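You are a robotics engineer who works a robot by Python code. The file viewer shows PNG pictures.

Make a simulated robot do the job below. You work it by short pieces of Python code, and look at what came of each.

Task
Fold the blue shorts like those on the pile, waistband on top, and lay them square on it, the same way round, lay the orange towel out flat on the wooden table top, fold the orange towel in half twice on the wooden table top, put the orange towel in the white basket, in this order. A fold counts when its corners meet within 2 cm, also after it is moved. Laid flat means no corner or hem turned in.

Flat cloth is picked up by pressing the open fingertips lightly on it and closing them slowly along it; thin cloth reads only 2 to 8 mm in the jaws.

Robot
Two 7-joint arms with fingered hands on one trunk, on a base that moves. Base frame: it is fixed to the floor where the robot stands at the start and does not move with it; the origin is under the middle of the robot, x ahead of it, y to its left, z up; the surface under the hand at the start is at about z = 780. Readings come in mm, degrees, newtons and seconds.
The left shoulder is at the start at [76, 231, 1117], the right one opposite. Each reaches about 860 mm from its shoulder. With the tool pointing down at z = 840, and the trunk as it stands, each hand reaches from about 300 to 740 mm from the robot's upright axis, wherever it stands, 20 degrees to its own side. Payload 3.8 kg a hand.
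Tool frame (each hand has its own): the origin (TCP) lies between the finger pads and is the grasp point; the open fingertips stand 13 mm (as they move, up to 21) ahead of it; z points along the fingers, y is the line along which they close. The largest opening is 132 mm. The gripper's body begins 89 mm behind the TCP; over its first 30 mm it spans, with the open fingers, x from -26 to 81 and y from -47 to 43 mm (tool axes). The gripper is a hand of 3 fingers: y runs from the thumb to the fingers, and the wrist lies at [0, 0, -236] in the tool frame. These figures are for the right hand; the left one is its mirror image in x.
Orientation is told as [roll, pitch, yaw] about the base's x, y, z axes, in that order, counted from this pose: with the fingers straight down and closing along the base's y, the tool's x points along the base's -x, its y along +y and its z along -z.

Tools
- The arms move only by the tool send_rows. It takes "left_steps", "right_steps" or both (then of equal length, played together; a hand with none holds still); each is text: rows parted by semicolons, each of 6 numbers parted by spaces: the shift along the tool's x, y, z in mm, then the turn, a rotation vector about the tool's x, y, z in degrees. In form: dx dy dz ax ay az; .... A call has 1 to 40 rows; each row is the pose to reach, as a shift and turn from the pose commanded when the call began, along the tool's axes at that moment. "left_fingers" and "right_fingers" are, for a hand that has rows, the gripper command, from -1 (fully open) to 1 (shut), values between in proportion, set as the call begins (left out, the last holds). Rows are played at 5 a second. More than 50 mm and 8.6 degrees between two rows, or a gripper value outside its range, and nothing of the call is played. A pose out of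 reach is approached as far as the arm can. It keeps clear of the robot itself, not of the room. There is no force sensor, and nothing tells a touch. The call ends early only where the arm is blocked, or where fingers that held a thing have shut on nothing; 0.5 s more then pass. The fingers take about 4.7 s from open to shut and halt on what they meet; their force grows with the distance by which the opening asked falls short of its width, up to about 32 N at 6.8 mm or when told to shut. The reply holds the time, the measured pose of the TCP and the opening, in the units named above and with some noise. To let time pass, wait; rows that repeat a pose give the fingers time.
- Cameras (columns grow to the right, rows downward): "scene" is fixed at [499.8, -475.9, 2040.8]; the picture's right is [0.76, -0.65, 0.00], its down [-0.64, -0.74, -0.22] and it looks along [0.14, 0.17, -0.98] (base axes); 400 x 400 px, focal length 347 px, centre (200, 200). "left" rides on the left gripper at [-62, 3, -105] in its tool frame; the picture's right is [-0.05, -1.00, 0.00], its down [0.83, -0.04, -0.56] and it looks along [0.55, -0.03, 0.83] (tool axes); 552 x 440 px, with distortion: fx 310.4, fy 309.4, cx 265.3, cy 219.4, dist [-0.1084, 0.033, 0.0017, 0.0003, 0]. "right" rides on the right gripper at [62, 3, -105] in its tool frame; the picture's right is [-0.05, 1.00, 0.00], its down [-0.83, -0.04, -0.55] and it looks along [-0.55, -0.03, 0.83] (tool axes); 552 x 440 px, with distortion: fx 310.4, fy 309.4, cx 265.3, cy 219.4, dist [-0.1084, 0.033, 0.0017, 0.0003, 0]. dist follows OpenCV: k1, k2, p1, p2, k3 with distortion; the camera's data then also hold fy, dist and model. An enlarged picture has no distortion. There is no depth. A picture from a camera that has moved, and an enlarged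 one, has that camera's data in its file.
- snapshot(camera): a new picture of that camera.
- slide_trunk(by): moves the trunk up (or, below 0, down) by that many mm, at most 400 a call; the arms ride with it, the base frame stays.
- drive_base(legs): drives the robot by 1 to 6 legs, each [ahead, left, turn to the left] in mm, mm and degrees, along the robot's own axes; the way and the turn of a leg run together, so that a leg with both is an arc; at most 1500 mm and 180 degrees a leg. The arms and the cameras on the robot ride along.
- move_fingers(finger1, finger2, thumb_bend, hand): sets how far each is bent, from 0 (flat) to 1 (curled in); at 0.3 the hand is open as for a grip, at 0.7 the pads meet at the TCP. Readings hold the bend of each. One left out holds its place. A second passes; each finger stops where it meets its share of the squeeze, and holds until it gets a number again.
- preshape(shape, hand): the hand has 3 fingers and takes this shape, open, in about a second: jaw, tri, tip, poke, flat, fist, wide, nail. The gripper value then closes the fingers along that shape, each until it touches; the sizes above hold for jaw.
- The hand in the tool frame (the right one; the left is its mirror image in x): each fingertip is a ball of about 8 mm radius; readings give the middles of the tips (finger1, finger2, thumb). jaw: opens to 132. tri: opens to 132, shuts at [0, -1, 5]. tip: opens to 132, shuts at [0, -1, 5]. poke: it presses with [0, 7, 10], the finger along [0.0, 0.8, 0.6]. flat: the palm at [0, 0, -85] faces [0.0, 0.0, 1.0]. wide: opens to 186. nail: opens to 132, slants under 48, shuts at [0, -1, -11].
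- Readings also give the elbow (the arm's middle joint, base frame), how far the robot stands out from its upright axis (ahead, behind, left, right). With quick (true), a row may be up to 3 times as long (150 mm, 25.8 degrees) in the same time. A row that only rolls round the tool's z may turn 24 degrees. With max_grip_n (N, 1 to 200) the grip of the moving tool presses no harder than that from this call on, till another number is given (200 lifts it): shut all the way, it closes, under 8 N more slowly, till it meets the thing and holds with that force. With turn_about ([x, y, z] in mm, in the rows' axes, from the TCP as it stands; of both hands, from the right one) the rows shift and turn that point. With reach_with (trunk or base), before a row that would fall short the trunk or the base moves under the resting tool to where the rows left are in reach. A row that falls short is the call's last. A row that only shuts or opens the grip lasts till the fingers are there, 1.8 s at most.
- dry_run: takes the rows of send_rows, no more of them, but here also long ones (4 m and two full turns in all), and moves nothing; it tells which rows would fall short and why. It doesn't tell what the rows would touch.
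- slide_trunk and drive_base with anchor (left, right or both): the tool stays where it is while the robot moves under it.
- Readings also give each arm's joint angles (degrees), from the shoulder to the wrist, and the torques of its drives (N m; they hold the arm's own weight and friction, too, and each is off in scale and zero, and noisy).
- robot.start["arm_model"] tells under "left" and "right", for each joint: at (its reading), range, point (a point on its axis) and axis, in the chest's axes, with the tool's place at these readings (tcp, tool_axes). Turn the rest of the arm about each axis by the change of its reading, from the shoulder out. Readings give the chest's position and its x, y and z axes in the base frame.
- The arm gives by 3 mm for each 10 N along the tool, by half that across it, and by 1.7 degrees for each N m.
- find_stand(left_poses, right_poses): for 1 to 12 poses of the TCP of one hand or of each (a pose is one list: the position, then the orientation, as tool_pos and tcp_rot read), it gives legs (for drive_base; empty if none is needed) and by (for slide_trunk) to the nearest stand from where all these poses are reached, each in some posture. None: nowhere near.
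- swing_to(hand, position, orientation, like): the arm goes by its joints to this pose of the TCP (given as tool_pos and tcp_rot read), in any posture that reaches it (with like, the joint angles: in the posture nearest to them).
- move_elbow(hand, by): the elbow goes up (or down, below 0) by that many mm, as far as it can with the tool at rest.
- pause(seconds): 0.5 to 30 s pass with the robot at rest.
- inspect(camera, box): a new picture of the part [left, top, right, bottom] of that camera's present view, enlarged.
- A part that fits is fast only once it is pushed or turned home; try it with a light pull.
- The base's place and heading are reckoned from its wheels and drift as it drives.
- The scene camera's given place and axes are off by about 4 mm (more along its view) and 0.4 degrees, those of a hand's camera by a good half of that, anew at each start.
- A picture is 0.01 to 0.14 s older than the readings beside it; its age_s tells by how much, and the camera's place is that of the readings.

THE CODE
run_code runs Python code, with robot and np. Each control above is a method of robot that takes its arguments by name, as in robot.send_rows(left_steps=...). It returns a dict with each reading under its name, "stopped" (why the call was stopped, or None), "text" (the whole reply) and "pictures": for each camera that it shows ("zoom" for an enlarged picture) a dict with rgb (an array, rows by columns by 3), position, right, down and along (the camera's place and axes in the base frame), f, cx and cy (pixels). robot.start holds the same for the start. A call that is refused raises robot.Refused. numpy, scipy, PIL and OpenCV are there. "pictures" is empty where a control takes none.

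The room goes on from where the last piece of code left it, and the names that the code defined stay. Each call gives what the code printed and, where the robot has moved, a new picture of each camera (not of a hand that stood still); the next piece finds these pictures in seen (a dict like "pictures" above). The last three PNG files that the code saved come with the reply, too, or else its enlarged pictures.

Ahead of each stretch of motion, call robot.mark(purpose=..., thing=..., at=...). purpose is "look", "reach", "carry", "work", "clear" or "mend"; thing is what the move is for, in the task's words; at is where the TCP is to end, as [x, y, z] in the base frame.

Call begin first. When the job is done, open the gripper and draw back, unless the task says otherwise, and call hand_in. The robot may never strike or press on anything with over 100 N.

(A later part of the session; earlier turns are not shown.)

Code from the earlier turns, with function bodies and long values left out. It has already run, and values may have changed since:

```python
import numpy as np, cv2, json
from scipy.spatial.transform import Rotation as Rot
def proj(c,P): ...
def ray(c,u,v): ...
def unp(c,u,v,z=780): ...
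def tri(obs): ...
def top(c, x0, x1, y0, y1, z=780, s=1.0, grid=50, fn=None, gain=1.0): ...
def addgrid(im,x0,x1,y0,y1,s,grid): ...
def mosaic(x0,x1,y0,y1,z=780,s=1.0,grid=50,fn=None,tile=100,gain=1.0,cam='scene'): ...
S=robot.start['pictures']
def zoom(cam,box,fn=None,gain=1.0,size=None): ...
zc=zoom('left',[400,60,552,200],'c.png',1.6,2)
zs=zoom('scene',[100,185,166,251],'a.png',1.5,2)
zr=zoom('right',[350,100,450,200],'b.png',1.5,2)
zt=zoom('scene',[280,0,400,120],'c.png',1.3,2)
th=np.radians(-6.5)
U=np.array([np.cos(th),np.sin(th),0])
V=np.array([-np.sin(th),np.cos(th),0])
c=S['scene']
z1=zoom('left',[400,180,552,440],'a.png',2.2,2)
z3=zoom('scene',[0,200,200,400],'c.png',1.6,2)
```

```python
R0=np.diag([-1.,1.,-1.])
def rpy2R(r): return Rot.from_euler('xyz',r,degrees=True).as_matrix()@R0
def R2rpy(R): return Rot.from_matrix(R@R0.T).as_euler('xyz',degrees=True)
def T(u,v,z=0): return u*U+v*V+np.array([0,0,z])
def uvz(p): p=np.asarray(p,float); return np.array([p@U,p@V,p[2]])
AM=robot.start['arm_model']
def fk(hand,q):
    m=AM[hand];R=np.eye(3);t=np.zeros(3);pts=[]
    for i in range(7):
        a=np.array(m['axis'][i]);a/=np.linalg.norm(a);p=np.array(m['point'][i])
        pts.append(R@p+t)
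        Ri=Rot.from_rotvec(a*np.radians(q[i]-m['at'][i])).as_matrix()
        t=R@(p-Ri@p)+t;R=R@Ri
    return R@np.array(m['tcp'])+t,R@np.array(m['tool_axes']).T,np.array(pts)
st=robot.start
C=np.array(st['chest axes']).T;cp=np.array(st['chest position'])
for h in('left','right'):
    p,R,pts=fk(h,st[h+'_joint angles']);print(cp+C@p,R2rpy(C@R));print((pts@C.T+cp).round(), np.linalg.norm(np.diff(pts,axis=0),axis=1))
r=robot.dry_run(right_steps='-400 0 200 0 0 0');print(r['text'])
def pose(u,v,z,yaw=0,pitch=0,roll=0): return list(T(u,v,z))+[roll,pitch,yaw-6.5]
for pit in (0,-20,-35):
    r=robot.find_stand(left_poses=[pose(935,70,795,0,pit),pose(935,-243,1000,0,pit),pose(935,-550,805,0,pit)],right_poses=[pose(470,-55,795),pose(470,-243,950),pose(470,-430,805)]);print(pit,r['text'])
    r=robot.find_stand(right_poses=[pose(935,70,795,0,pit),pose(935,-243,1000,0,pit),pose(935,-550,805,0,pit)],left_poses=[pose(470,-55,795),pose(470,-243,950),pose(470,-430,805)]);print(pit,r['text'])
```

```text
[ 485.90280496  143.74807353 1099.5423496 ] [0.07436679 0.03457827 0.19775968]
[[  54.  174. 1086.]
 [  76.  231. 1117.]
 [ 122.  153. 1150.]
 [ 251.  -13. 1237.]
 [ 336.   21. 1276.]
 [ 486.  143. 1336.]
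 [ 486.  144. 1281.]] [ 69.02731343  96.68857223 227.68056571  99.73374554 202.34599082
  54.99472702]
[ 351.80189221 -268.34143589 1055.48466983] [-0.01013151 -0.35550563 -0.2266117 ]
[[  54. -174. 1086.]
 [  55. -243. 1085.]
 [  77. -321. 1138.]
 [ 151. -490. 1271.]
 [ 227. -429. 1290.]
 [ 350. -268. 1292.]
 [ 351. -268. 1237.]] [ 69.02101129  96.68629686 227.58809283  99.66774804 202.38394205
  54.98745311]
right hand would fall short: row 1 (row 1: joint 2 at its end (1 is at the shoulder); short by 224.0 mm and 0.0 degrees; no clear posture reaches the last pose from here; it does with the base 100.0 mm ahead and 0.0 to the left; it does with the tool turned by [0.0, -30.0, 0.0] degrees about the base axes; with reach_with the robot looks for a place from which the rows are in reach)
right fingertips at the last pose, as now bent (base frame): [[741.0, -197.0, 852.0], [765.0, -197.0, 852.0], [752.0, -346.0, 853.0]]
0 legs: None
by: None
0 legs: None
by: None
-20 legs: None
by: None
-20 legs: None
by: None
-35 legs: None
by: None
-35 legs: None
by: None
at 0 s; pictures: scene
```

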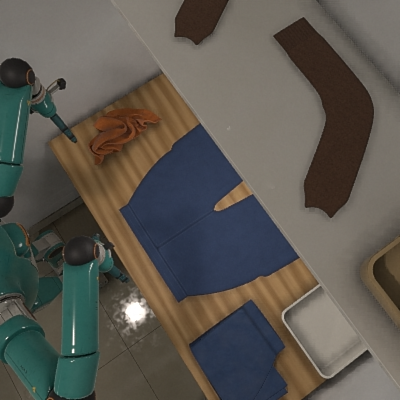

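```python
print('left knee',tri([(z3,205/2,170/2),(z1,136/2,85/2)]))
print('foot R tip', unp(z3,432/2,325/2,30))
print('head plate',tri([(z3,78/2,95/2),(z1,338/2,522/2)]),tri([(z3,115/2,180/2),(z1,378/2,590/2)]))
from scipy.optimize import least_squares
CH0=(np.array(st['chest position'])-np.array([2.9,1.7,0]),np.array(st['chest axes']).T)
def chest_of(stand,ch=CH0):
    u,v,hd=stand; Rz=Rot.from_euler('z',hd-6.5,degrees=True).as_matrix()
    return T(u,v,0)+Rz@ch[0],Rz@ch[1]
def ik(hand,p,R,chest,q0,w=0.02,elbow=None):
    lo,hi=np.array(AM[hand]['range']).T
    cp,C=chest; pc=C.T@(np.asarray(p)-cp);Rc=C.T@R
    def f(q):
        a,b,pts=fk(hand,q)
        r=[a-pc,Rot.from_matrix(b@Rc.T).as_rotvec()*300,(q-q0)*w]
        return np.concatenate(r)
    s=least_squares(f,np.clip(q0,lo+4,hi-4),bounds=(lo+3,hi-3),max_nfev=60)
    a,b,pts=fk(hand,s.x)
    return s.x,float(np.linalg.norm(s.fun[:6])),pts@C.T+cp
def toolR(yaw=0,pitch=0,roll=0):
    # table frame: yaw about z first; then pitch (+: fingers point to +u), roll (+: fingers point to +v)
    Rt=Rot.from_euler('z',-6.5,degrees=True).as_matrix()
    return Rt@Rot.from_euler('x',roll,degrees=True).as_matrix()@Rot.from_euler('y',-pitch,degrees=True).as_matrix()@Rot.from_euler('z',yaw,degrees=True).as_matrix()@R0
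print(uvz(toolR(0,30,0)[:,2]),uvz(toolR(0,0,30)[:,2]))
for h,q in(('left',[20,40,0,80,0,0,0]),('right',[20,40,0,80,0,0,0]),('left',[0,0,0,2,0,0,0]),('left',[60,20,0,90,0,0,0]),('left',[60,20,40,90,0,0,0]),('right',[60,20,40,90,0,0,0])):
    a,b,pts=fk(h,np.array(q,float));print(h,q,(CH0[1]@a+CH0[0]).round(),(pts@CH0[1].T+CH0[0])[[1,3,5]].round().tolist(),(CH0[1]@b).round(2).T.tolist())
```

```text
left knee (array([ 84.77868881, 100.9285142 , 423.95901215]), [0.20982758970886703, 0.2098275897089002])
foot R tip [  99.26090564 -146.3133624    30.        ]
head plate (array([177.52376116,  28.70043495, 946.83832185]), [0.35553258282847416, 0.3555325828285078]) (array([140.46042941, -18.35465654, 935.16423652]), [25.64055365304121, 25.640553653041188])
[ 5.00000000e-01  3.30228891e-18 -8.66025404e-01] [ 2.69203994e-18  5.00000000e-01 -8.66025404e-01]
left [20, 40, 0, 80, 0, 0, 0] [598. 464. 686.] [[58.0, 241.0, 1084.0], [84.0, 440.0, 830.0], [368.0, 461.0, 740.0]] [[0.14, 0.77, 0.62], [0.18, -0.63, 0.75], [0.97, 0.01, -0.23]]
right [20, 40, 0, 80, 0, 0, 0] [ 598. -467.  686.] [[58.0, -244.0, 1084.0], [84.0, -443.0, 830.0], [368.0, -465.0, 740.0]] [[-0.14, 0.77, -0.62], [0.18, 0.63, 0.75], [0.97, -0.01, -0.23]]
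left [0, 0, 0, 2, 0, 0, 0] [-289.  241.  299.] [[51.0, 241.0, 1086.0], [-56.0, 241.0, 780.0], [-198.0, 241.0, 517.0]] [[-0.0, 1.0, 0.0], [0.92, 0.0, -0.38], [-0.38, 0.0, -0.92]]
left [60, 20, 0, 90, 0, 0, 0] [ 730.  162. 1119.] [[71.0, 238.0, 1087.0], [286.0, 293.0, 852.0], [541.0, 223.0, 991.0]] [[0.09, 0.95, 0.31], [-0.59, -0.19, 0.78], [0.8, -0.26, 0.54]]
left [60, 20, 40, 90, 0, 0, 0] [ 659.  539. 1159.] [[71.0, 238.0, 1087.0], [282.0, 313.0, 854.0], [500.0, 442.0, 1014.0]] [[-0.44, 0.89, -0.11], [-0.59, -0.19, 0.78], [0.67, 0.41, 0.61]]
right [60, 20, 40, 90, 0, 0, 0] [ 659. -543. 1159.] [[71.0, -242.0, 1087.0], [282.0, -317.0, 854.0], [500.0, -445.0, 1014.0]] [[0.44, 0.89, 0.11], [-0.59, 0.19, 0.78], [0.67, -0.41, 0.61]]
at 0 s; pictures: none, as the robot has not moved
```

```python
def shoulder(hand,stand,ch=CH0):
    cp,C=chest_of(stand,ch); return cp+C@np.array([20,241 if hand=='left' else -243,0.])
def wdist(hand,stand,p,R,ch=CH0): return np.linalg.norm(p-236*R[:,2]-shoulder(hand,stand,ch))
far=[(T(925,70,795),toolR(0,25,0)),(T(925,-243,1085),toolR(0,35,0)),(T(925,-555,800),toolR(0,30,0))]
near=[(T(468,-50,795),toolR(0,0,0)),(T(468,-243,975),toolR(0,0,0)),(T(468,-432,800),toolR(0,0,15))]
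res=[]
for u0 in (140,170,200):
  for v0 in range(-500,60,20):
    for hd in range(-50,55,5):
      for fh,nh in(('left','right'),('right','left')):
        a=[wdist(fh,(u0,v0,hd),*x) for x in far];b=[wdist(nh,(u0,v0,hd),*x) for x in near]
        res.append((max(a+b),u0,v0,hd,fh,np.round(a).tolist(),np.round(b).tolist()))
res.sort()
for u0 in (140,170,200):
    for r in [x for x in res if x[1]==u0][:5]: print(r)
```

```text
(np.float64(628.318297380254), 140, -240, -50, 'left', [514.0, 489.0, 628.0], [621.0, 535.0, 490.0])
(np.float64(633.3301892158737), 140, -260, -50, 'left', [522.0, 484.0, 615.0], [633.0, 542.0, 488.0])
(np.float64(635.0505773627812), 140, -260, -45, 'left', [525.0, 498.0, 635.0], [628.0, 532.0, 469.0])
(np.float64(641.8803953983335), 140, -280, -45, 'left', [532.0, 494.0, 622.0], [642.0, 541.0, 469.0])
(np.float64(642.1662320653385), 140, -220, -50, 'left', [507.0, 494.0, 642.0], [608.0, 528.0, 492.0])
(np.float64(607.1451269844805), 170, -240, -50, 'left', [487.0, 462.0, 607.0], [598.0, 508.0, 460.0])
(np.float64(610.7720690586784), 170, -260, -50, 'left', [495.0, 458.0, 593.0], [611.0, 516.0, 458.0])
(np.float64(613.5802313147905), 170, -260, -45, 'left', [497.0, 471.0, 614.0], [607.0, 506.0, 440.0])
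(np.float64(620.4897465088153), 170, -280, -45, 'left', [505.0, 467.0, 600.0], [620.0, 515.0, 439.0])
(np.float64(620.5616689897569), 170, -280, -40, 'left', [509.0, 482.0, 621.0], [616.0, 505.0, 420.0])
(np.float64(586.7423008605913), 200, -240, -50, 'left', [460.0, 436.0, 587.0], [575.0, 481.0, 430.0])
(np.float64(588.8785206748702), 200, -260, -50, 'left', [469.0, 432.0, 572.0], [589.0, 490.0, 428.0])
(np.float64(592.8508789837645), 200, -260, -45, 'left', [470.0, 445.0, 593.0], [585.0, 480.0, 410.0])
(np.float64(599.4536628012643), 200, -280, -40, 'left', [482.0, 455.0, 599.0], [596.0, 481.0, 391.0])
(np.float64(599.8371521074922), 200, -280, -45, 'left', [479.0, 441.0, 579.0], [600.0, 490.0, 409.0])
at 0 s; pictures: none, as the robot has not moved
```

```python
def postures(hand,p,R,chest,n=40,seed=0):
    rng=np.random.default_rng(seed);lo,hi=np.array(AM[hand]['range']).T;out=[]
    for i in range(n):
        q0=np.array([rng.uniform(0,110),rng.uniform(10,100),rng.uniform(-80,80),rng.uniform(40,110),rng.uniform(-150,150),rng.choice([-70,70]),rng.uniform(-150,150)])
        q,e,pts=ik(hand,p,R,chest,q0,w=0.01)
        if e<1.5: out.append((q,pts))
    return out
def margin(hand,q):
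    lo,hi=np.array(AM[hand]['range']).T; return np.minimum(q-lo,hi-q).min()
A=(190,-150,-20)
chA=chest_of(A)
for h,p,R in(('left',T(925,70,880),toolR(0,25,0)),('right',T(468,-50,880),toolR(0,0,0))):
    o=postures(h,p,R,chA,30)
    o.sort(key=lambda x:(x[0][5]>0,x[1][3][2]))
    for q,pts in o: print(h,q.round(),uvz(pts[3]).round(),round(margin(h,q)))
```

```text
left [  64.   33.   25.   88.   10. -111.   95.] [599.  92. 900.] 4
left [  73.   19.   44.   89.  -15. -111.   75.] [603.   4. 905.] 4
left [  78.   14.   51.   89.  -24. -108.   68.] [605. -27. 917.] 7
left [  85.    9.   61.   89.  -35. -104.   60.] [606. -65. 941.] 11
left [  89.    7.   66.   89.  -40. -101.   56.] [607. -81. 956.] 14
left [ 59.  64.  -8.  88.  51. -94. 125.] [592. 222. 985.] 21
left [101.   4.  83.  90. -53. -90.  46.] [ 610. -120. 1011.] 25
left [ 61.  72. -19.  88.  59. -87. 130.] [ 591.  241. 1021.] 28
left [ 65.  77. -28.  88.  64. -82. 133.] [ 590.  249. 1047.] 33
left [ 68.  79. -33.  88.  67. -79. 134.] [ 590.  252. 1061.] 36
left [ 72.  82. -42.  89.  70. -75. 136.] [ 590.  254. 1081.] 36
left [ 73.  83. -43.  89.  71. -74. 136.] [ 590.  254. 1084.] 36
left [ 80.  86. -54.  89.  74. -70. 137.] [ 590.  254. 1105.] 35
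left [101.  89. -84.  90.  82. -60. 140.] [ 590.  246. 1151.] 32
left [135.  16. 132.  89. -88. -52.  32.] [ 613. -112. 1200.] 15
left [-35. 144.  28.  80. 117. -36. 130.] [ 581.  169. 1236.] 3
left [ 143.   24.  144.   89. -100.  -39.   33.] [ 612.  -75. 1246.] 3
left [ 143.   24.  144.   89. -100.  -39.   33.] [ 612.  -75. 1246.] 3
left [  75.   17.   47.   89.  161.  110. -108.] [604. -11. 910.] 3
left [  81.   12.   56.   89.  151.  106. -116.] [605. -45. 927.] 9
left [  59.   49.    9.   88. -147.  104.  -67.] [595. 171. 932.] 11
left [ 100.    4.   82.   90.  128.   91. -133.] [ 609. -117. 1005.] 24
left [  62.   73.  -21.   88. -120.   86.  -49.] [ 591.  243. 1027.] 29
left [  63.   75.  -23.   88. -118.   84.  -49.] [ 591.  246. 1034.] 31
left [  73.   83.  -43.   89. -109.   74.  -44.] [ 590.  254. 1084.] 41
left [  79.   85.  -52.   89. -106.   71.  -43.] [ 590.  254. 1102.] 44
left [  79.   85.  -53.   89. -106.   70.  -43.] [ 590.  254. 1103.] 45
right [ 103.   -7.  -60.   98.   74. -112.   10.] [ 487. -330. 1012.] 3
right [ 103.   -7.  -60.   98.   74. -112.   10.] [ 487. -330. 1012.] 3
right [ 103.   -7.  -60.   98.   74. -112.   10.] [ 487. -330. 1012.] 3
right [ 103.   -7.  -60.   98.   74. -112.   10.] [ 487. -330. 1012.] 3
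right [ 103.   -7.  -60.   98.   74. -112.   10.] [ 487. -330. 1012.] 3
right [ 113.   -2.  -67.   98.   84. -100.   12.] [ 500. -343. 1067.] 15
right [114.  -1. -68.  98.  85. -99.  12.] [ 501. -344. 1074.] 16
right [124.   2. -74.  99.  93. -88.  12.] [ 503. -347. 1126.] 25
right [148.   5. -93.  99. 116. -62.   5.] [ 467. -319. 1247.] 22
right [ 127.    3.  -77.   99.  -84.   85. -168.] [ 501. -346. 1141.] 4
right [ 132.    4.  -80.   99.  -80.   79. -169.] [ 497. -343. 1168.] 3
right [ 133.    4.  -82.   99.  -79.   77. -169.] [ 495. -342. 1176.] 3
right [ 167.    2. -107.   99.  -39.   45.  169.] [ 407. -269. 1311.] 3
right [ 167.    2. -107.   99.  -39.   45.  169.] [ 407. -269. 1311.] 3
right [ 167.    2. -107.   99.  -39.   45.  169.] [ 407. -269. 1311.] 3
at 0 s; pictures: none, as the robot has not moved
```

```python
cur=dict(st)
def base_now():
    x,y,h=cur['robot x, y, heading']; return np.array([x,y,0.]),Rot.from_euler('z',h,degrees=True).as_matrix()
def emul(stand,p,R):
    u,v,hd=stand; Rz=Rot.from_euler('z',hd-6.5,degrees=True).as_matrix(); b,Rb=base_now()
    pr=Rz.T@(np.asarray(p)-T(u,v,0)); return list(map(float,b+Rb@pr))+list(map(float,R2rpy(Rb@Rz.T@R)))
def reach_ok(stand,L=(),Rr=()):
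    kw={}
    if L: kw['left_poses']=[emul(stand,*x) for x in L]
    if Rr: kw['right_poses']=[emul(stand,*x) for x in Rr]
    r=robot.find_stand(**kw); return r['legs'],r['by']
Lp=[(T(920,70,795),toolR(0,18,0)),(T(920,70,860),toolR(0,18,0)),(T(920,-130,1060),toolR(0,28,0))]
Rp=[(T(470,-50,795),toolR(0,0,0)),(T(470,-50,860),toolR(0,0,0)),(T(470,-170,950),toolR(0,0,0))]
for stand in [(150,-30,-20),(150,-30,-30),(170,-50,-25),(170,0,-30),(140,-60,-30),(130,-60,-35),(150,-100,-30)]:
    print(stand,reach_ok(stand,L=Lp),reach_ok(stand,Rr=Rp),[round(wdist('left',stand,*x)) for x in Lp],[round(wdist('right',stand,*x)) for x in Rp],np.round(emul(stand,*Rp[0])[:2]))
```

```text
(150, -30, -20) ([[150.0, 0.0, 0.0]], 0.0) ([], 0.0) [581, 578, 639] [426, 422, 385] [310.  93.]
(150, -30, -30) ([[75.0, 0.0, 0.0]], 0.0) ([], 0.0) [544, 540, 599] [457, 454, 422] [290. 145.]
(170, -50, -25) ([[75.0, 0.0, 0.0]], 0.0) ([[-75.0, 0.0, 0.0]], 0.0) [539, 535, 593] [436, 432, 391] [275. 129.]
(170, 0, -30) ([[75.0, 0.0, 0.0]], 0.0) ([], 0.0) [530, 525, 597] [426, 422, 397] [288. 109.]
(140, -60, -30) ([[75.0, 0.0, 0.0]], 0.0) ([], 0.0) [550, 546, 593] [481, 477, 439] [283. 176.]
(130, -60, -35) ([[75.0, 0.0, 0.0]], 0.0) ([], 0.0) [543, 539, 583] [503, 500, 466] [275. 205.]
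(150, -100, -30) ([[75.0, 0.0, 0.0]], 0.0) ([], 0.0) [538, 533, 569] [494, 491, 443] [255. 205.]
at 0 s; pictures: scene
```

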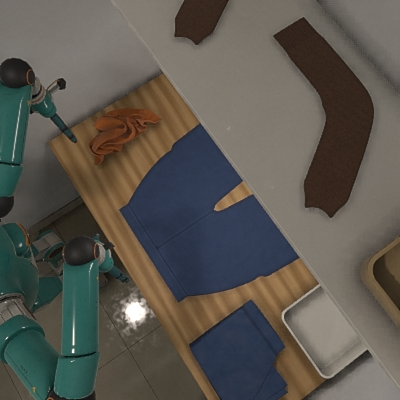

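```python
for stand in [(150,-60,-30),(160,-80,-30)]:
    print(stand,[(reach_ok(stand,L=[x]),round(wdist('left',stand,*x))) for x in Lp+[(T(920,-130,1060),toolR(0,40,0)),(T(920,-100,1020),toolR(0,35,0))]],reach_ok(stand,Rr=Rp))
Le=[(T(920,-330,1040),toolR(0,35,0)),(T(920,-555,800),toolR(0,25,0)),(T(920,-600,850),toolR(0,25,0))]
Re=[(T(470,-300,930),toolR(0,0,0)),(T(470,-435,800),toolR(0,0,15)),(T(470,-480,850),toolR(0,0,15))]
for stand in [(160,-380,-30),(160,-440,-30),(170,-480,-30),(170,-420,-40)]:
    print(stand,[(reach_ok(stand,L=[x]),round(wdist('left',stand,*x))) for x in Le],reach_ok(stand,Rr=Re),np.round(emul(stand,*Re[0])[:2]),uvz(shoulder('right',stand)).round())
```

```text
(150, -60, -30) [(([], -100.0), 540), (([[75.0, 0.0, 0.0]], 0.0), 536), (([[75.0, 0.0, 0.0]], 0.0), 585), (([[75.0, 0.0, 0.0]], 0.0), 542), (([[75.0, 0.0, 0.0]], 0.0), 536)] ([], 0.0)
(160, -80, -30) [(([], -100.0), 529), (([], -100.0), 524), (([[75.0, 0.0, 0.0]], 0.0), 568), (([], 0.0), 525), (([], 0.0), 519)] ([], 0.0)
(160, -380, -30) [(([], 0.0), 502), (([[75.0, 0.0, 0.0]], -100.0), 616), (([[150.0, 0.0, 0.0]], 0.0), 639)] ([], 0.0) [231. 226.] [  82. -617. 1086.]
(160, -440, -30) [(([], 0.0), 489), (([[75.0, 0.0, 0.0]], 0.0), 583), (([[75.0, 0.0, 0.0]], -100.0), 603)] ([[0.0, 0.0, 15.0]], 0.0) [201. 278.] [  82. -677. 1086.]
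(170, -480, -30) [(([], 0.0), 475), (([[75.0, 0.0, 0.0]], 0.0), 555), (([[75.0, 0.0, 0.0]], 0.0), 573)] ([[0.0, 0.0, 30.0]], 0.0) [172. 308.] [  92. -717. 1086.]
(170, -420, -40) [(([], 0.0), 451), (([], -100.0), 544), (([[75.0, 0.0, 0.0]], 0.0), 565)] ([[0.0, 0.0, 15.0]], 0.0) [155. 287.] [  52. -640. 1086.]
at 0 s; pictures: scene
```

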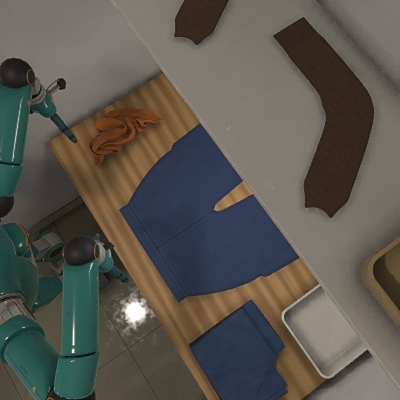

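```python
A=(150,-115,-31);B=(150,-395,-31)
chA=chest_of(A);chB=chest_of(B)
Ltr=[(chA,T(920,70,900),toolR(0,18,0)),(chA,T(920,70,795),toolR(0,18,0)),(chA,T(920,-10,930),toolR(0,28,0)),(chA,T(915,-93,1050),toolR(0,38,0)),(chB,T(915,-373,1050),toolR(0,38,0)),(chB,T(920,-470,920),toolR(0,36,0)),(chB,T(920,-555,800),toolR(0,34,0))]
Rtr=[(chA,T(470,-50,900),toolR(0,0,0)),(chA,T(470,-50,795),toolR(0,0,0)),(chA,T(472,-80,860),toolR(0,0,0)),(chA,T(475,-108,920),toolR(0,0,0)),(chB,T(475,-388,920),toolR(0,0,0)),(chB,T(472,-410,860),toolR(0,0,8)),(chB,T(470,-435,800),toolR(0,0,15))]
def follow(h,tr,q):
    out=[]
    for ch,p,R in tr:
        q,e,pts=ik(h,p,R,ch,q,w=0.03);out.append((q,e,pts))
    return out
for h,tr in(('left',Ltr),('right',Rtr)):
    o=postures(h,tr[0][1],tr[0][2],chA,24)
    o.sort(key=lambda x:(x[0][5]>0,x[1][3][2]))
    for q,pts in o:
        f=follow(h,tr,q)
        print(h,q.round(),uvz(pts[3]).round(),'minmargin',round(min(margin(h,x[0]) for x in f)),'err',round(max(x[1] for x in f),1),'end',f[-1][0].round())
print(reach_ok(A,Rr=[x[1:] for x in Rtr[:4]]),reach_ok(B,Rr=[x[1:] for x in Rtr[4:]]))
```

```text
left [  59.   55.   19.   79.   32. -112.  109.] [613. 149. 956.] minmargin 3 err 0.0 end [ 79.  31. -25.  61.  16. -84. 146.]
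left [  59.   55.   19.   79.   32. -112.  109.] [613. 149. 956.] minmargin 3 err 0.0 end [ 79.  31. -25.  61.  16. -84. 146.]
left [  82.   26.   59.   81.  -32. -112.   66.] [620. -32. 958.] minmargin 3 err 0.0 end [ 84.  -4.  42.  62. -42. -76. 109.]
left [  84.   25.   61.   81.  -34. -111.   64.] [620. -38. 962.] minmargin 4 err 0.0 end [ 85.  -5.  44.  62. -44. -75. 108.]
left [  90.   22.   69.   81.  -44. -107.   58.] [620. -65. 984.] minmargin 8 err 0.0 end [ 89.  -8.  55.  62. -52. -71. 104.]
left [ 57.  79. -12.  79.  67. -92. 127.] [ 604.  227. 1049.] minmargin 11 err 0.0 end [ 83.  37. -40.  62.  29. -81. 154.]
left [ 64.  88. -30.  80.  77. -83. 130.] [ 600.  236. 1092.] minmargin 14 err 0.0 end [ 87.  41. -50.  62.  36. -78. 158.]
left [ 66.  89. -34.  80.  79. -81. 130.] [ 600.  237. 1100.] minmargin 12 err 0.0 end [ 88.  42. -53.  62.  38. -77. 160.]
left [ 71.  91. -42.  80.  82. -78. 131.] [ 599.  237. 1114.] minmargin 11 err 0.0 end [ 90.  43. -57.  62.  41. -76. 161.]
left [ 98.  96. -80.  81.  92. -68. 131.] [ 597.  230. 1159.] minmargin 3 err 0.0 end [100.  47. -80.  62.  56. -68. 169.]
left [-35. 134.  31.  71. 121. -52. 122.] [ 586.  179. 1222.] minmargin 3 err 140.1 end [-63. 144.  73.  86.  73. -44. 169.]
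left [-30. 138.  20.  72. 130. -47. 119.] [ 585.  161. 1237.] minmargin 3 err 140.1 end [-63. 144.  73.  86.  73. -44. 169.]
left [ 143.   39.  142.   80. -123.  -44.   51.] [ 608.  -47. 1261.] minmargin 3 err 0.0 end [ 124.   -5.  134.   62. -108.  -34.   96.]
left [ 145.   40.  144.   80. -127.  -42.   53.] [ 607.  -39. 1266.] minmargin 3 err 0.0 end [ 124.   -5.  134.   62. -108.  -34.   96.]
left [  57.   60.   14.   79. -140.  109.  -66.] [611. 169. 970.] minmargin 3 err 0.0 end [  80.   32.  -28.   61. -161.   84.  -32.]
left [  56.   79.  -11.   79. -114.   92.  -54.] [ 604.  225. 1045.] minmargin 10 err 0.0 end [  83.   37.  -39.   62. -152.   81.  -27.]
left [ 108.   19.   93.   81.  112.   89. -133.] [ 618. -114. 1069.] minmargin 10 err 0.0 end [102. -13.  86.  62. 109.  57. -84.]
left [ 70.  91. -41.  80. -98.  78. -49.] [ 599.  237. 1112.] minmargin 21 err 0.0 end [  89.   43.  -57.   62. -139.   76.  -19.]
left [ 75.  93. -48.  80. -96.  76. -49.] [ 598.  236. 1123.] minmargin 23 err 0.0 end [  91.   44.  -61.   62. -136.   75.  -17.]
left [ 75.  93. -49.  80. -95.  76. -49.] [ 598.  236. 1125.] minmargin 23 err 0.0 end [  91.   44.  -62.   62. -136.   74.  -17.]
left [-27. 144.   8.  72. -36.  43. -69.] [ 584.  134. 1253.] minmargin 3 err 136.9 end [ -63.  144.   71.   90. -116.   45.    1.]
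right [ 107.  -10.  -56.   88.   74. -112.   -6.] [ 410. -324. 1033.] minmargin 3 err 0.0 end [ 86.  15. -62. 109.  70. -95. -18.]
right [ 107.  -10.  -56.   88.   74. -112.   -6.] [ 410. -324. 1033.] minmargin 3 err 0.0 end [ 86.  15. -62. 109.  70. -95. -18.]
right [ 107.  -10.  -56.   88.   74. -112.   -6.] [ 410. -324. 1033.] minmargin 3 err 0.0 end [ 86.  15. -62. 109.  70. -95. -18.]
right [ 107.  -10.  -56.   88.   74. -112.   -6.] [ 410. -324. 1033.] minmargin 3 err 0.0 end [ 86.  15. -62. 109.  70. -95. -18.]
right [ 111.   -8.  -59.   88.   78. -108.   -5.] [ 415. -331. 1051.] minmargin 5 err 0.0 end [ 88.  16. -63. 109.  71. -93. -17.]
right [ 118.   -5.  -65.   89.   86. -100.   -4.] [ 419. -340. 1087.] minmargin 13 err 0.0 end [ 95.  19. -70. 109.  76. -84. -14.]
right [124.  -2. -70.  89.  92. -93.  -4.] [ 420. -344. 1120.] minmargin 18 err 0.0 end [101.  22. -76. 109.  81. -77. -13.]
right [127.  -1. -72.  89.  95. -90.  -4.] [ 419. -345. 1136.] minmargin 18 err 0.0 end [105.  22. -79. 109.  83. -73. -12.]
right [146.   2. -89.  89. 116. -69. -10.] [ 394. -323. 1233.] minmargin 18 err 0.0 end [ 128.   22. -101.  109.   99.  -47.  -13.]
right [148.   2. -90.  89. -62.  67. 169.] [ 391. -319. 1240.] minmargin 3 err 0.0 end [ 137.   20. -109.  109.  -73.   37.  164.]
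right [148.   2. -90.  89. -62.  67. 169.] [ 391. -319. 1240.] minmargin 3 err 0.0 end [ 137.   20. -109.  109.  -73.   37.  164.]
right [148.   2. -90.  89. -62.  67. 169.] [ 391. -319. 1240.] minmargin 3 err 0.0 end [ 137.   20. -109.  109.  -73.   37.  164.]
right [148.   2. -90.  89. -62.  67. 169.] [ 391. -319. 1240.] minmargin 3 err 0.0 end [ 137.   20. -109.  109.  -73.   37.  164.]
([], 0.0) ([], 0.0)
at 0 s; pictures: scene
```

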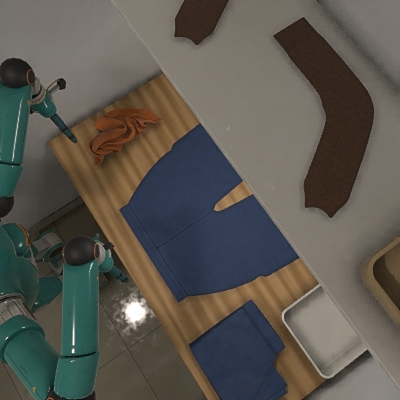

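```python
def trace(h,q0,q1,ch,n=11):
    cp,C=ch
    for s in np.linspace(0,1,n):
        a,b,pts=fk(h,np.array(q0)*(1-s)+np.array(q1)*s)
        print(round(s,1),'elbow',uvz(C@pts[3]+cp).round(),'wrist',uvz(C@pts[5]+cp).round(),'tcp',uvz(C@a+cp).round())
qL,e,_=ik('left',T(920,70,920),toolR(0,18,0),chA,np.array([70,91,-41,80,-98,78,-49.]));print(qL,e)
trace('left',st['left_joint angles'],qL,chA)
qR,e,_=ik('right',T(470,-50,920),toolR(0,0,0),chA,np.array([127,-1,-72,89,95,-90,-4.]));print(qR,e)
trace('right',st['right_joint angles'],qR,chA)
```

```text
[ 72.06092085  91.62320397 -40.47452675  79.54644757 -97.63757131
  80.86061044 -50.08529781] 0.0006503815143235202
0.0 elbow [ 355. -256. 1237.] wrist [ 637. -242. 1336.] tcp [ 637. -242. 1100.]
0.1 elbow [ 429. -239. 1242.] wrist [ 687. -154. 1367.] tcp [ 690.  -87. 1140.]
0.2 elbow [ 498. -209. 1232.] wrist [ 711.  -71. 1390.] tcp [ 673.   61. 1198.]
0.3 elbow [ 559. -169. 1211.] wrist [ 714.   -8. 1410.] tcp [ 601.  152. 1279.]
0.4 elbow [ 607. -118. 1185.] wrist [ 708.   25. 1427.] tcp [ 516.  150. 1370.]
0.5 elbow [ 640.  -61. 1156.] wrist [ 705.   26. 1435.] tcp [ 470.   56. 1438.]
0.6 elbow [6.58e+02 1.00e+00 1.13e+03] wrist [ 716.    7. 1423.] tcp [ 500.  -87. 1442.]
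0.7 elbow [ 661.   66. 1111.] wrist [ 745.  -17. 1385.] tcp [ 604. -205. 1361.]
0.8 elbow [ 651.  128. 1101.] wrist [ 786.  -25. 1319.] tcp [ 743. -230. 1210.]
0.9 elbow [ 630.  186. 1103.] wrist [ 825.    2. 1233.] tcp [ 863. -131. 1041.]
1.0 elbow [ 599.  236. 1118.] wrist [ 847.   70. 1145.] tcp [920.  70. 920.]
[128.16101466  -0.60825822 -70.1141124   88.42687955  96.70476064
 -91.29031184  -4.4619042 ] 0.0003405651776893339
0.0 elbow [  24. -613. 1271.] wrist [ 309. -525. 1292.] tcp [ 310. -526. 1055.]
0.1 elbow [ -16. -636. 1216.] wrist [ 270. -596. 1291.] tcp [ 312. -570. 1060.]
0.2 elbow [ -24. -656. 1149.] wrist [ 253. -652. 1263.] tcp [ 326. -594. 1046.]
0.3 elbow [   4. -671. 1083.] wrist [ 269. -685. 1220.] tcp [ 360. -592. 1023.]
0.4 elbow [  62. -676. 1030.] wrist [ 321. -686. 1179.] tcp [ 413. -558. 1002.]
0.5 elbow [ 142. -666. 1000.] wrist [ 397. -647. 1155.] tcp [ 470. -492.  993.]
0.6 elbow [ 230. -636.  997.] wrist [ 474. -566. 1155.] tcp [ 516. -398.  994.]
0.7 elbow [ 312. -586. 1019.] wrist [ 530. -449. 1171.] tcp [ 536. -290.  996.]
0.8 elbow [ 375. -517. 1059.] wrist [ 548. -310. 1188.] tcp [ 528. -184.  989.]
0.9 elbow [ 411. -434. 1105.] wrist [ 524. -170. 1187.] tcp [ 500. -100.  963.]
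1.0 elbow [ 418. -344. 1146.] wrist [ 470.  -50. 1156.] tcp [470. -50. 920.]
at 0 s; pictures: none, as the robot has not moved
```

```python
def pathinfo(h,q0,q1,ch,n=11):
    cp,C=ch;E=[];W=[];P=[]
    for s in np.linspace(0,1,n):
        a,b,pts=fk(h,np.array(q0)*(1-s)+np.array(q1)*s)
        E.append(uvz(C@pts[3]+cp));W.append(uvz(C@pts[5]+cp));P.append(uvz(C@a+cp))
    E,W,P=map(np.array,(E,W,P));d=P[-1]-P[0];L=np.linalg.norm(d)+1e-6
    t=np.clip((P-P[0])@d/L**2,0,1);dev=np.linalg.norm(P-P[0]-t[:,None]*d,axis=1).max()
    sink=min(P[0,2],P[-1,2])-P[:,2].min()
    def clr(X,r):
        shelf=np.hypot(np.maximum(710-X[:,0],0),np.maximum(1390-X[:,2],0))
        tab=np.hypot(np.maximum(345-X[:,0],0),np.maximum(X[:,2]-790,0))
        return min(shelf.min(),tab.min(),(355-X[:,1]).min(),(X[:,1]+945).min(),(1050-X[:,0]).min())-r
    return dev,sink,min(clr(E,60),clr(W,55),clr(P,40)),np.linalg.norm(np.diff(P,axis=0),axis=1).sum()
q0=np.array(st['left_joint angles'])
qL2,e,_=ik('left',T(920,70,920),toolR(0,18,0),chA,np.array([60,82,-18,79,70,-89,128.]));print(qL2.round(),e)
print(pathinfo('left',q0,qL2,chA));trace('left',q0,qL2,chA)
from scipy.optimize import minimize
lo,hi=np.array(AM['left']['range']).T
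for name,qe in(('neg',qL2),('pos',qL)):
    def cost(q1):
        q1=np.clip(q1,lo+5,hi-5);a=pathinfo('left',q0,q1,chA,7);b=pathinfo('left',q1,qe,chA,7)
        return a[3]+b[3]+sum(10*max(0,x[0]-150)+10*max(0,x[1]-30)+10*max(0,90-x[2]) for x in(a,b))+.5*(np.abs(q1-q0).max()+np.abs(q1-qe).max())
    best=None
    for k in range(2):
        x0=(q0+qe)/2+np.random.default_rng(k).normal(0,15,7)*k
        s=minimize(cost,x0,method='Nelder-Mead',options=dict(maxfev=700,initial_simplex=np.vstack([x0,x0+25*np.eye(7)])))
        if best is None or s.fun<best.fun: best=s
    q1=np.clip(best.x,lo+5,hi-5);print(name,best.fun,q1.round(),np.round(pathinfo('left',q0,q1,chA)),np.round(pathinfo('left',q1,qe,chA)))
    globals()['via_'+name]=q1
```

```text
[ 61.  83. -17.  79.  71. -91. 128.] 0.0002491065014892881
(np.float64(602.0712899118747), np.float64(0.0), np.float64(-40.0), np.float64(1823.521543487572))
0.0 elbow [ 355. -256. 1237.] wrist [ 637. -242. 1336.] tcp [ 637. -242. 1100.]
0.1 elbow [ 429. -242. 1233.] wrist [ 695. -165. 1347.] tcp [ 780. -129. 1129.]
0.2 elbow [ 499. -216. 1215.] wrist [ 732.  -88. 1352.] tcp [ 869.   24. 1195.]
0.3 elbow [ 560. -178. 1186.] wrist [ 750.  -22. 1357.] tcp [ 888.  161. 1303.]
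0.4 elbow [ 608. -129. 1151.] wrist [ 755.   22. 1364.] tcp [ 859.  221. 1437.]
0.5 elbow [ 640.  -71. 1116.] wrist [ 757.   42. 1367.] tcp [ 827.  172. 1552.]
0.6 elbow [ 657.   -7. 1085.] wrist [ 764.   42. 1360.] tcp [ 834.   39. 1585.]
0.7 elbow [ 660.   58. 1063.] wrist [ 781.   31. 1335.] tcp [ 887. -102. 1499.]
0.8 elbow [ 650.  122. 1052.] wrist [ 806.   23. 1287.] tcp [ 950. -163. 1308.]
0.9 elbow [ 630.  180. 1055.] wrist [ 831.   33. 1221.] tcp [ 972.  -99. 1084.]
1.0 elbow [ 605.  229. 1072.] wrist [ 847.   70. 1145.] tcp [920.  70. 920.]
neg 2045.2206683168158 [ 85. -17.  67.  86.  80. -34.  10.] [138.  32.  33. 523.] [110.   0.  66. 621.]
pos 1932.5838846462539 [ 93.  15.  91.  28. -62. 110.  10.] [150.  12.  28. 467.] [ 79.   0.  59. 491.]
at 0 s; pictures: none, as the robot has not moved
```

```python
print('neg');trace('left',q0,via_neg,chA,6);trace('left',via_neg,qL2,chA,6)
print('pos');trace('left',q0,via_pos,chA,6);trace('left',via_pos,qL,chA,6)
ch0=chest_of((2.7,2,6.6))
print('neg at start');trace('left',q0,via_neg,ch0,6)
print('pos at start');trace('left',q0,via_pos,ch0,6)
```

```text
neg
0.0 elbow [ 355. -256. 1237.] wrist [ 637. -242. 1336.] tcp [ 637. -242. 1100.]
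0.2 elbow [ 401. -266. 1185.] wrist [ 684. -238. 1276.] tcp [ 785. -187. 1068.]
0.4 elbow [ 436. -265. 1124.] wrist [ 720. -231. 1209.] tcp [ 897. -138. 1082.]
0.6 elbow [ 458. -253. 1057.] wrist [ 745. -221. 1136.] tcp [ 964. -133. 1120.]
0.8 elbow [ 467. -231.  989.] wrist [ 757. -208. 1059.] tcp [ 977. -182. 1141.]
1.0 elbow [ 462. -199.  924.] wrist [ 756. -191.  978.] tcp [ 935. -267. 1112.]
0.0 elbow [ 462. -199.  924.] wrist [ 756. -191.  978.] tcp [ 935. -267. 1112.]
0.2 elbow [ 544. -126.  916.] wrist [ 808. -114. 1056.] tcp [ 925. -252. 1209.]
0.4 elbow [601. -34. 925.] wrist [ 827.  -62. 1119.] tcp [ 906. -268. 1205.]
0.6 elbow [629.  64. 954.] wrist [ 834.  -29. 1151.] tcp [ 911. -249. 1111.]
0.8 elbow [ 629.  156. 1004.] wrist [ 841.    8. 1155.] tcp [ 929. -136.  989.]
1.0 elbow [ 605.  229. 1072.] wrist [ 847.   70. 1145.] tcp [920.  70. 920.]
pos
0.0 elbow [ 355. -256. 1237.] wrist [ 637. -242. 1336.] tcp [ 637. -242. 1100.]
0.2 elbow [ 426. -253. 1207.] wrist [ 714. -257. 1287.] tcp [ 680. -133. 1089.]
0.4 elbow [ 491. -237. 1160.] wrist [ 784. -259. 1217.] tcp [ 720.  -50. 1126.]
0.6 elbow [ 544. -206. 1104.] wrist [ 840. -244. 1127.] tcp [ 766.  -26. 1178.]
0.8 elbow [ 583. -160. 1042.] wrist [ 876. -212. 1022.] tcp [ 817.  -65. 1198.]
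1.0 elbow [ 603. -101.  983.] wrist [ 887. -159.  909.] tcp [ 857. -140. 1142.]
0.0 elbow [ 603. -101.  983.] wrist [ 887. -159.  909.] tcp [ 857. -140. 1142.]
0.2 elbow [ 639.  -26. 1001.] wrist [ 936.   -5. 1025.] tcp [ 864. -131. 1211.]
0.4 elbow [ 653.   47. 1023.] wrist [ 923.   74. 1150.] tcp [ 872. -149. 1211.]
0.6 elbow [ 650.  116. 1050.] wrist [ 889.   76. 1226.] tcp [ 897. -145. 1143.]
0.8 elbow [ 632.  180. 1081.] wrist [ 864.   53. 1220.] tcp [ 924.  -77. 1032.]
1.0 elbow [ 599.  236. 1118.] wrist [ 847.   70. 1145.] tcp [920.  70. 920.]
neg at start
0.0 elbow [ 251.   16. 1237.] wrist [ 466.  198. 1336.] tcp [ 466.  199. 1100.]
0.2 elbow [ 293.   36. 1185.] wrist [ 501.  230. 1276.] tcp [ 549.  332. 1068.]
0.4 elbow [ 321.   58. 1124.] wrist [ 525.  258. 1209.] tcp [ 609.  440. 1082.]
0.6 elbow [ 331.   81. 1057.] wrist [ 538.  281. 1136.] tcp [ 658.  485. 1120.]
0.8 elbow [325. 104. 989.] wrist [ 540.  299. 1059.] tcp [ 699.  453. 1141.]
1.0 elbow [301. 126. 924.] wrist [529. 312. 978.] tcp [ 717.  360. 1112.]
pos at start
0.0 elbow [ 251.   16. 1237.] wrist [ 466.  198. 1336.] tcp [ 466.  199. 1100.]
0.2 elbow [ 306.   61. 1207.] wrist [ 537.  233. 1287.] tcp [ 433.  311. 1089.]
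0.4 elbow [ 347.  114. 1160.] wrist [ 593.  275. 1217.] tcp [ 415.  401. 1126.]
0.6 elbow [ 371.  171. 1104.] wrist [ 628.  320. 1127.] tcp [ 436.  448. 1178.]
0.8 elbow [ 373.  230. 1042.] wrist [ 637.  369. 1022.] tcp [ 500.  448. 1198.]
1.0 elbow [353. 290. 983.] wrist [614. 417. 909.] tcp [ 578.  413. 1142.]
at 0 s; pictures: none, as the robot has not moved
```

```python
import time
cmd={h:(np.array(st[h+'_tool_pos'],float),rpy2R(st[h+'_tcp_rot'])) for h in('left','right')}
def meas(h): return np.array(cur[h+'_tool_pos'],float),rpy2R(cur[h+'_tcp_rot'])
def upd(r):
    for k,v in r.items():
        if k not in('pictures',): cur[k]=v
    return r
def show(hs=('left','right')):
    print('t',cur['time'],'stopped',cur['stopped'],'base',cur['robot x, y, heading'],'chest',cur['chest position'])
    for h in hs:
        p,R=meas(h);e=p-cmd[h][0];er=np.degrees(Rot.from_matrix(R@cmd[h][1].T).magnitude())
        print(h,'uvz',uvz(p).round(1),'err',uvz(e).round(1),round(er,1),'w',cur[h+'_gripper_width'],'q',np.round(cur[h+'_joint angles']).tolist(),'elb',uvz(cur[h+'_elbow']).round())
        print('   tips',cur[h+'_fingertips'],'tq',cur[h+'_joint torques'])
def stand_now():
    x,y,h=cur['robot x, y, heading'];p=uvz([x,y,0]);return (p[0],p[1],h+6.5)
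def chest_now(): return np.array(cur['chest position'],float),np.array(cur['chest axes'],float).T
def leg_to(stand):
    b,Rb=base_now();d=Rb.T@(T(stand[0],stand[1])-b);th=stand[2]-stand_now()[2];t=np.radians(th)
    k=np.sinc(t/2/np.pi);w=Rot.from_euler('z',-t/2).as_matrix()@d/k
    return [float(w[0]),float(w[1]),float(th)]
def drive(legs,anchor=None):
    b0,R0_=base_now();kw=dict(legs=legs)
    if anchor: kw['anchor']=anchor
    r=upd(robot.drive_base(**kw));b1,R1=base_now();D=R1@R0_.T
    for h in cmd:
        if anchor in(h,'both'): continue
        cmd[h]=(b1+D@(cmd[h][0]-b0),D@cmd[h][1])
    return r
def swing(h,p,R,like):
    r=upd(robot.swing_to(hand=h,position=[float(x) for x in p],orientation=[float(x) for x in R2rpy(R)],like=[float(x) for x in like]))
    cmd[h]=(np.array(p,float),R);return r
robot.mark(purpose='reach',thing='blue shorts',at=T(920,70,920).tolist())
l=leg_to(A);print(l)
r=drive([l]);print(r['text']);print(stand_now());show()
```

```text
[171.77871402691193, -84.75685401112032, -37.6]
time: 2.5
left_tool_pos: [606.0, -315.3, 1099.9]
left_tcp_rot: [0.1, 0.0, -37.4]
left_gripper_width: 131.9
left_shape: jaw
left_bend: [0.3, 0.3, 0.3]
left_fingertips: [[-12.2, 74.1, 5.9], [11.9, 73.6, 5.1], [0.7, -75.1, 3.7]]
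left_joint angles: [158.5, -21.4, 112.0, 92.2, 68.0, 107.2, -129.1]
left_joint torques: [13.95, 6.36, -5.72, -0.53, -0.05, -0.02, 0.01]
left_elbow: [323.9, -296.0, 1238.0]
right_tool_pos: [248.3, -560.2, 1054.8]
right_tcp_rot: [0.0, -0.2, -37.8]
right_gripper_width: 131.9
right_shape: jaw
right_bend: [0.3, 0.3, 0.3]
right_fingertips: [[11.8, 74.8, 5.4], [-11.6, 73.5, 5.5], [0.4, -75.0, 4.3]]
right_joint angles: [4.8, 126.1, 47.0, 120.2, 129.2, -90.2, -37.3]
right_joint torques: [6.69, 5.27, 4.16, -3.42, 0.07, 0.09, 0.0]
right_elbow: [-46.1, -613.9, 1271.0]
trunk travel left (down, up): [-394.0, 88.0]
robot x, y, heading: [132.1, -135.0, -37.7]
stands out: [570.0, 280.0, 310.0, 570.0]
chest position: [161.7, -154.8, 1094.2]
chest axes: [[0.7209, -0.5539, -0.4166], [0.6093, 0.7929, 0.0001], [0.3303, -0.2539, 0.9091]]
(np.float64(146.5332759935446), np.float64(-119.17805597759883), -31.200000000000003)
t 2.5 stopped None base [132.1, -135.0, -37.7] chest [161.7, -154.8, 1094.2]
left uvz [ 637.8 -244.7 1099.9] err [ 4.8  4.1 -0.2] 0.2 w 131.9 q [158.0, -21.0, 112.0, 92.0, 68.0, 107.0, -129.0] elb [ 355. -257. 1238.]
   tips [[-12.2, 74.1, 5.9], [11.9, 73.6, 5.1], [0.7, -75.1, 3.7]] tq [13.95, 6.36, -5.72, -0.53, -0.05, -0.02, 0.01]
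right uvz [ 310.1 -528.5 1054.8] err [ 6.3  2.6 -0.3] 0.3 w 131.9 q [5.0, 126.0, 47.0, 120.0, 129.0, -90.0, -37.0] elb [  24. -615. 1271.]
   tips [[11.8, 74.8, 5.4], [-11.6, 73.5, 5.5], [0.4, -75.0, 4.3]] tq [6.69, 5.27, 4.16, -3.42, 0.07, 0.09, 0.0]
at 3 s; pictures: scene, right, left
```

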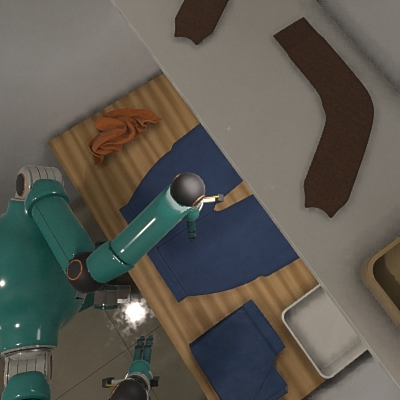

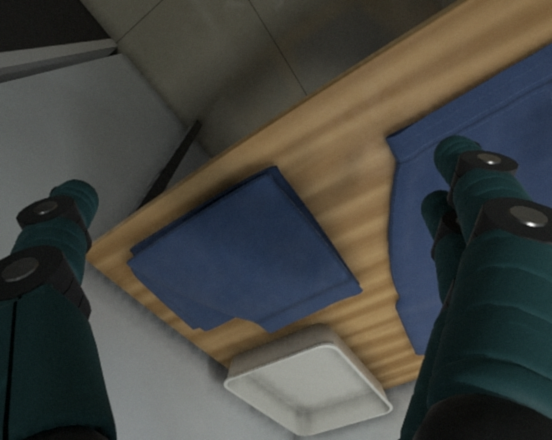

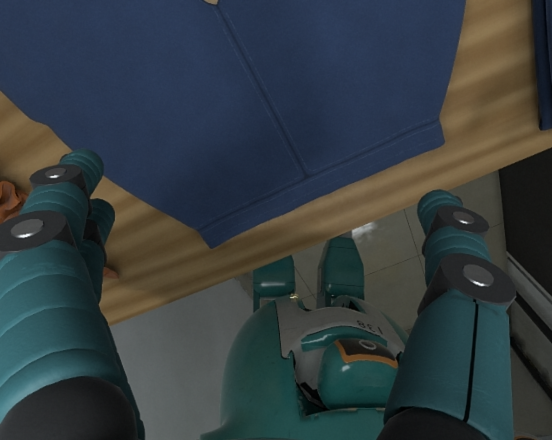

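```python
for h in cmd: cmd[h]=meas(h)
P1=dict(seen)
p1=zoom('right',[115,150,375,350],'a.png',2.2,2)
p2=zoom('right',[220,150,320,240],'b.png',3.0,2)
p3=zoom('right',[115,225,245,345],'c.png',3.0,2)
p4=zoom('right',[210,300,410,440])
p5=zoom('left',[490,0,552,140])
```

```text
at 3 s; pictures: a.png, b.png, c.png
```

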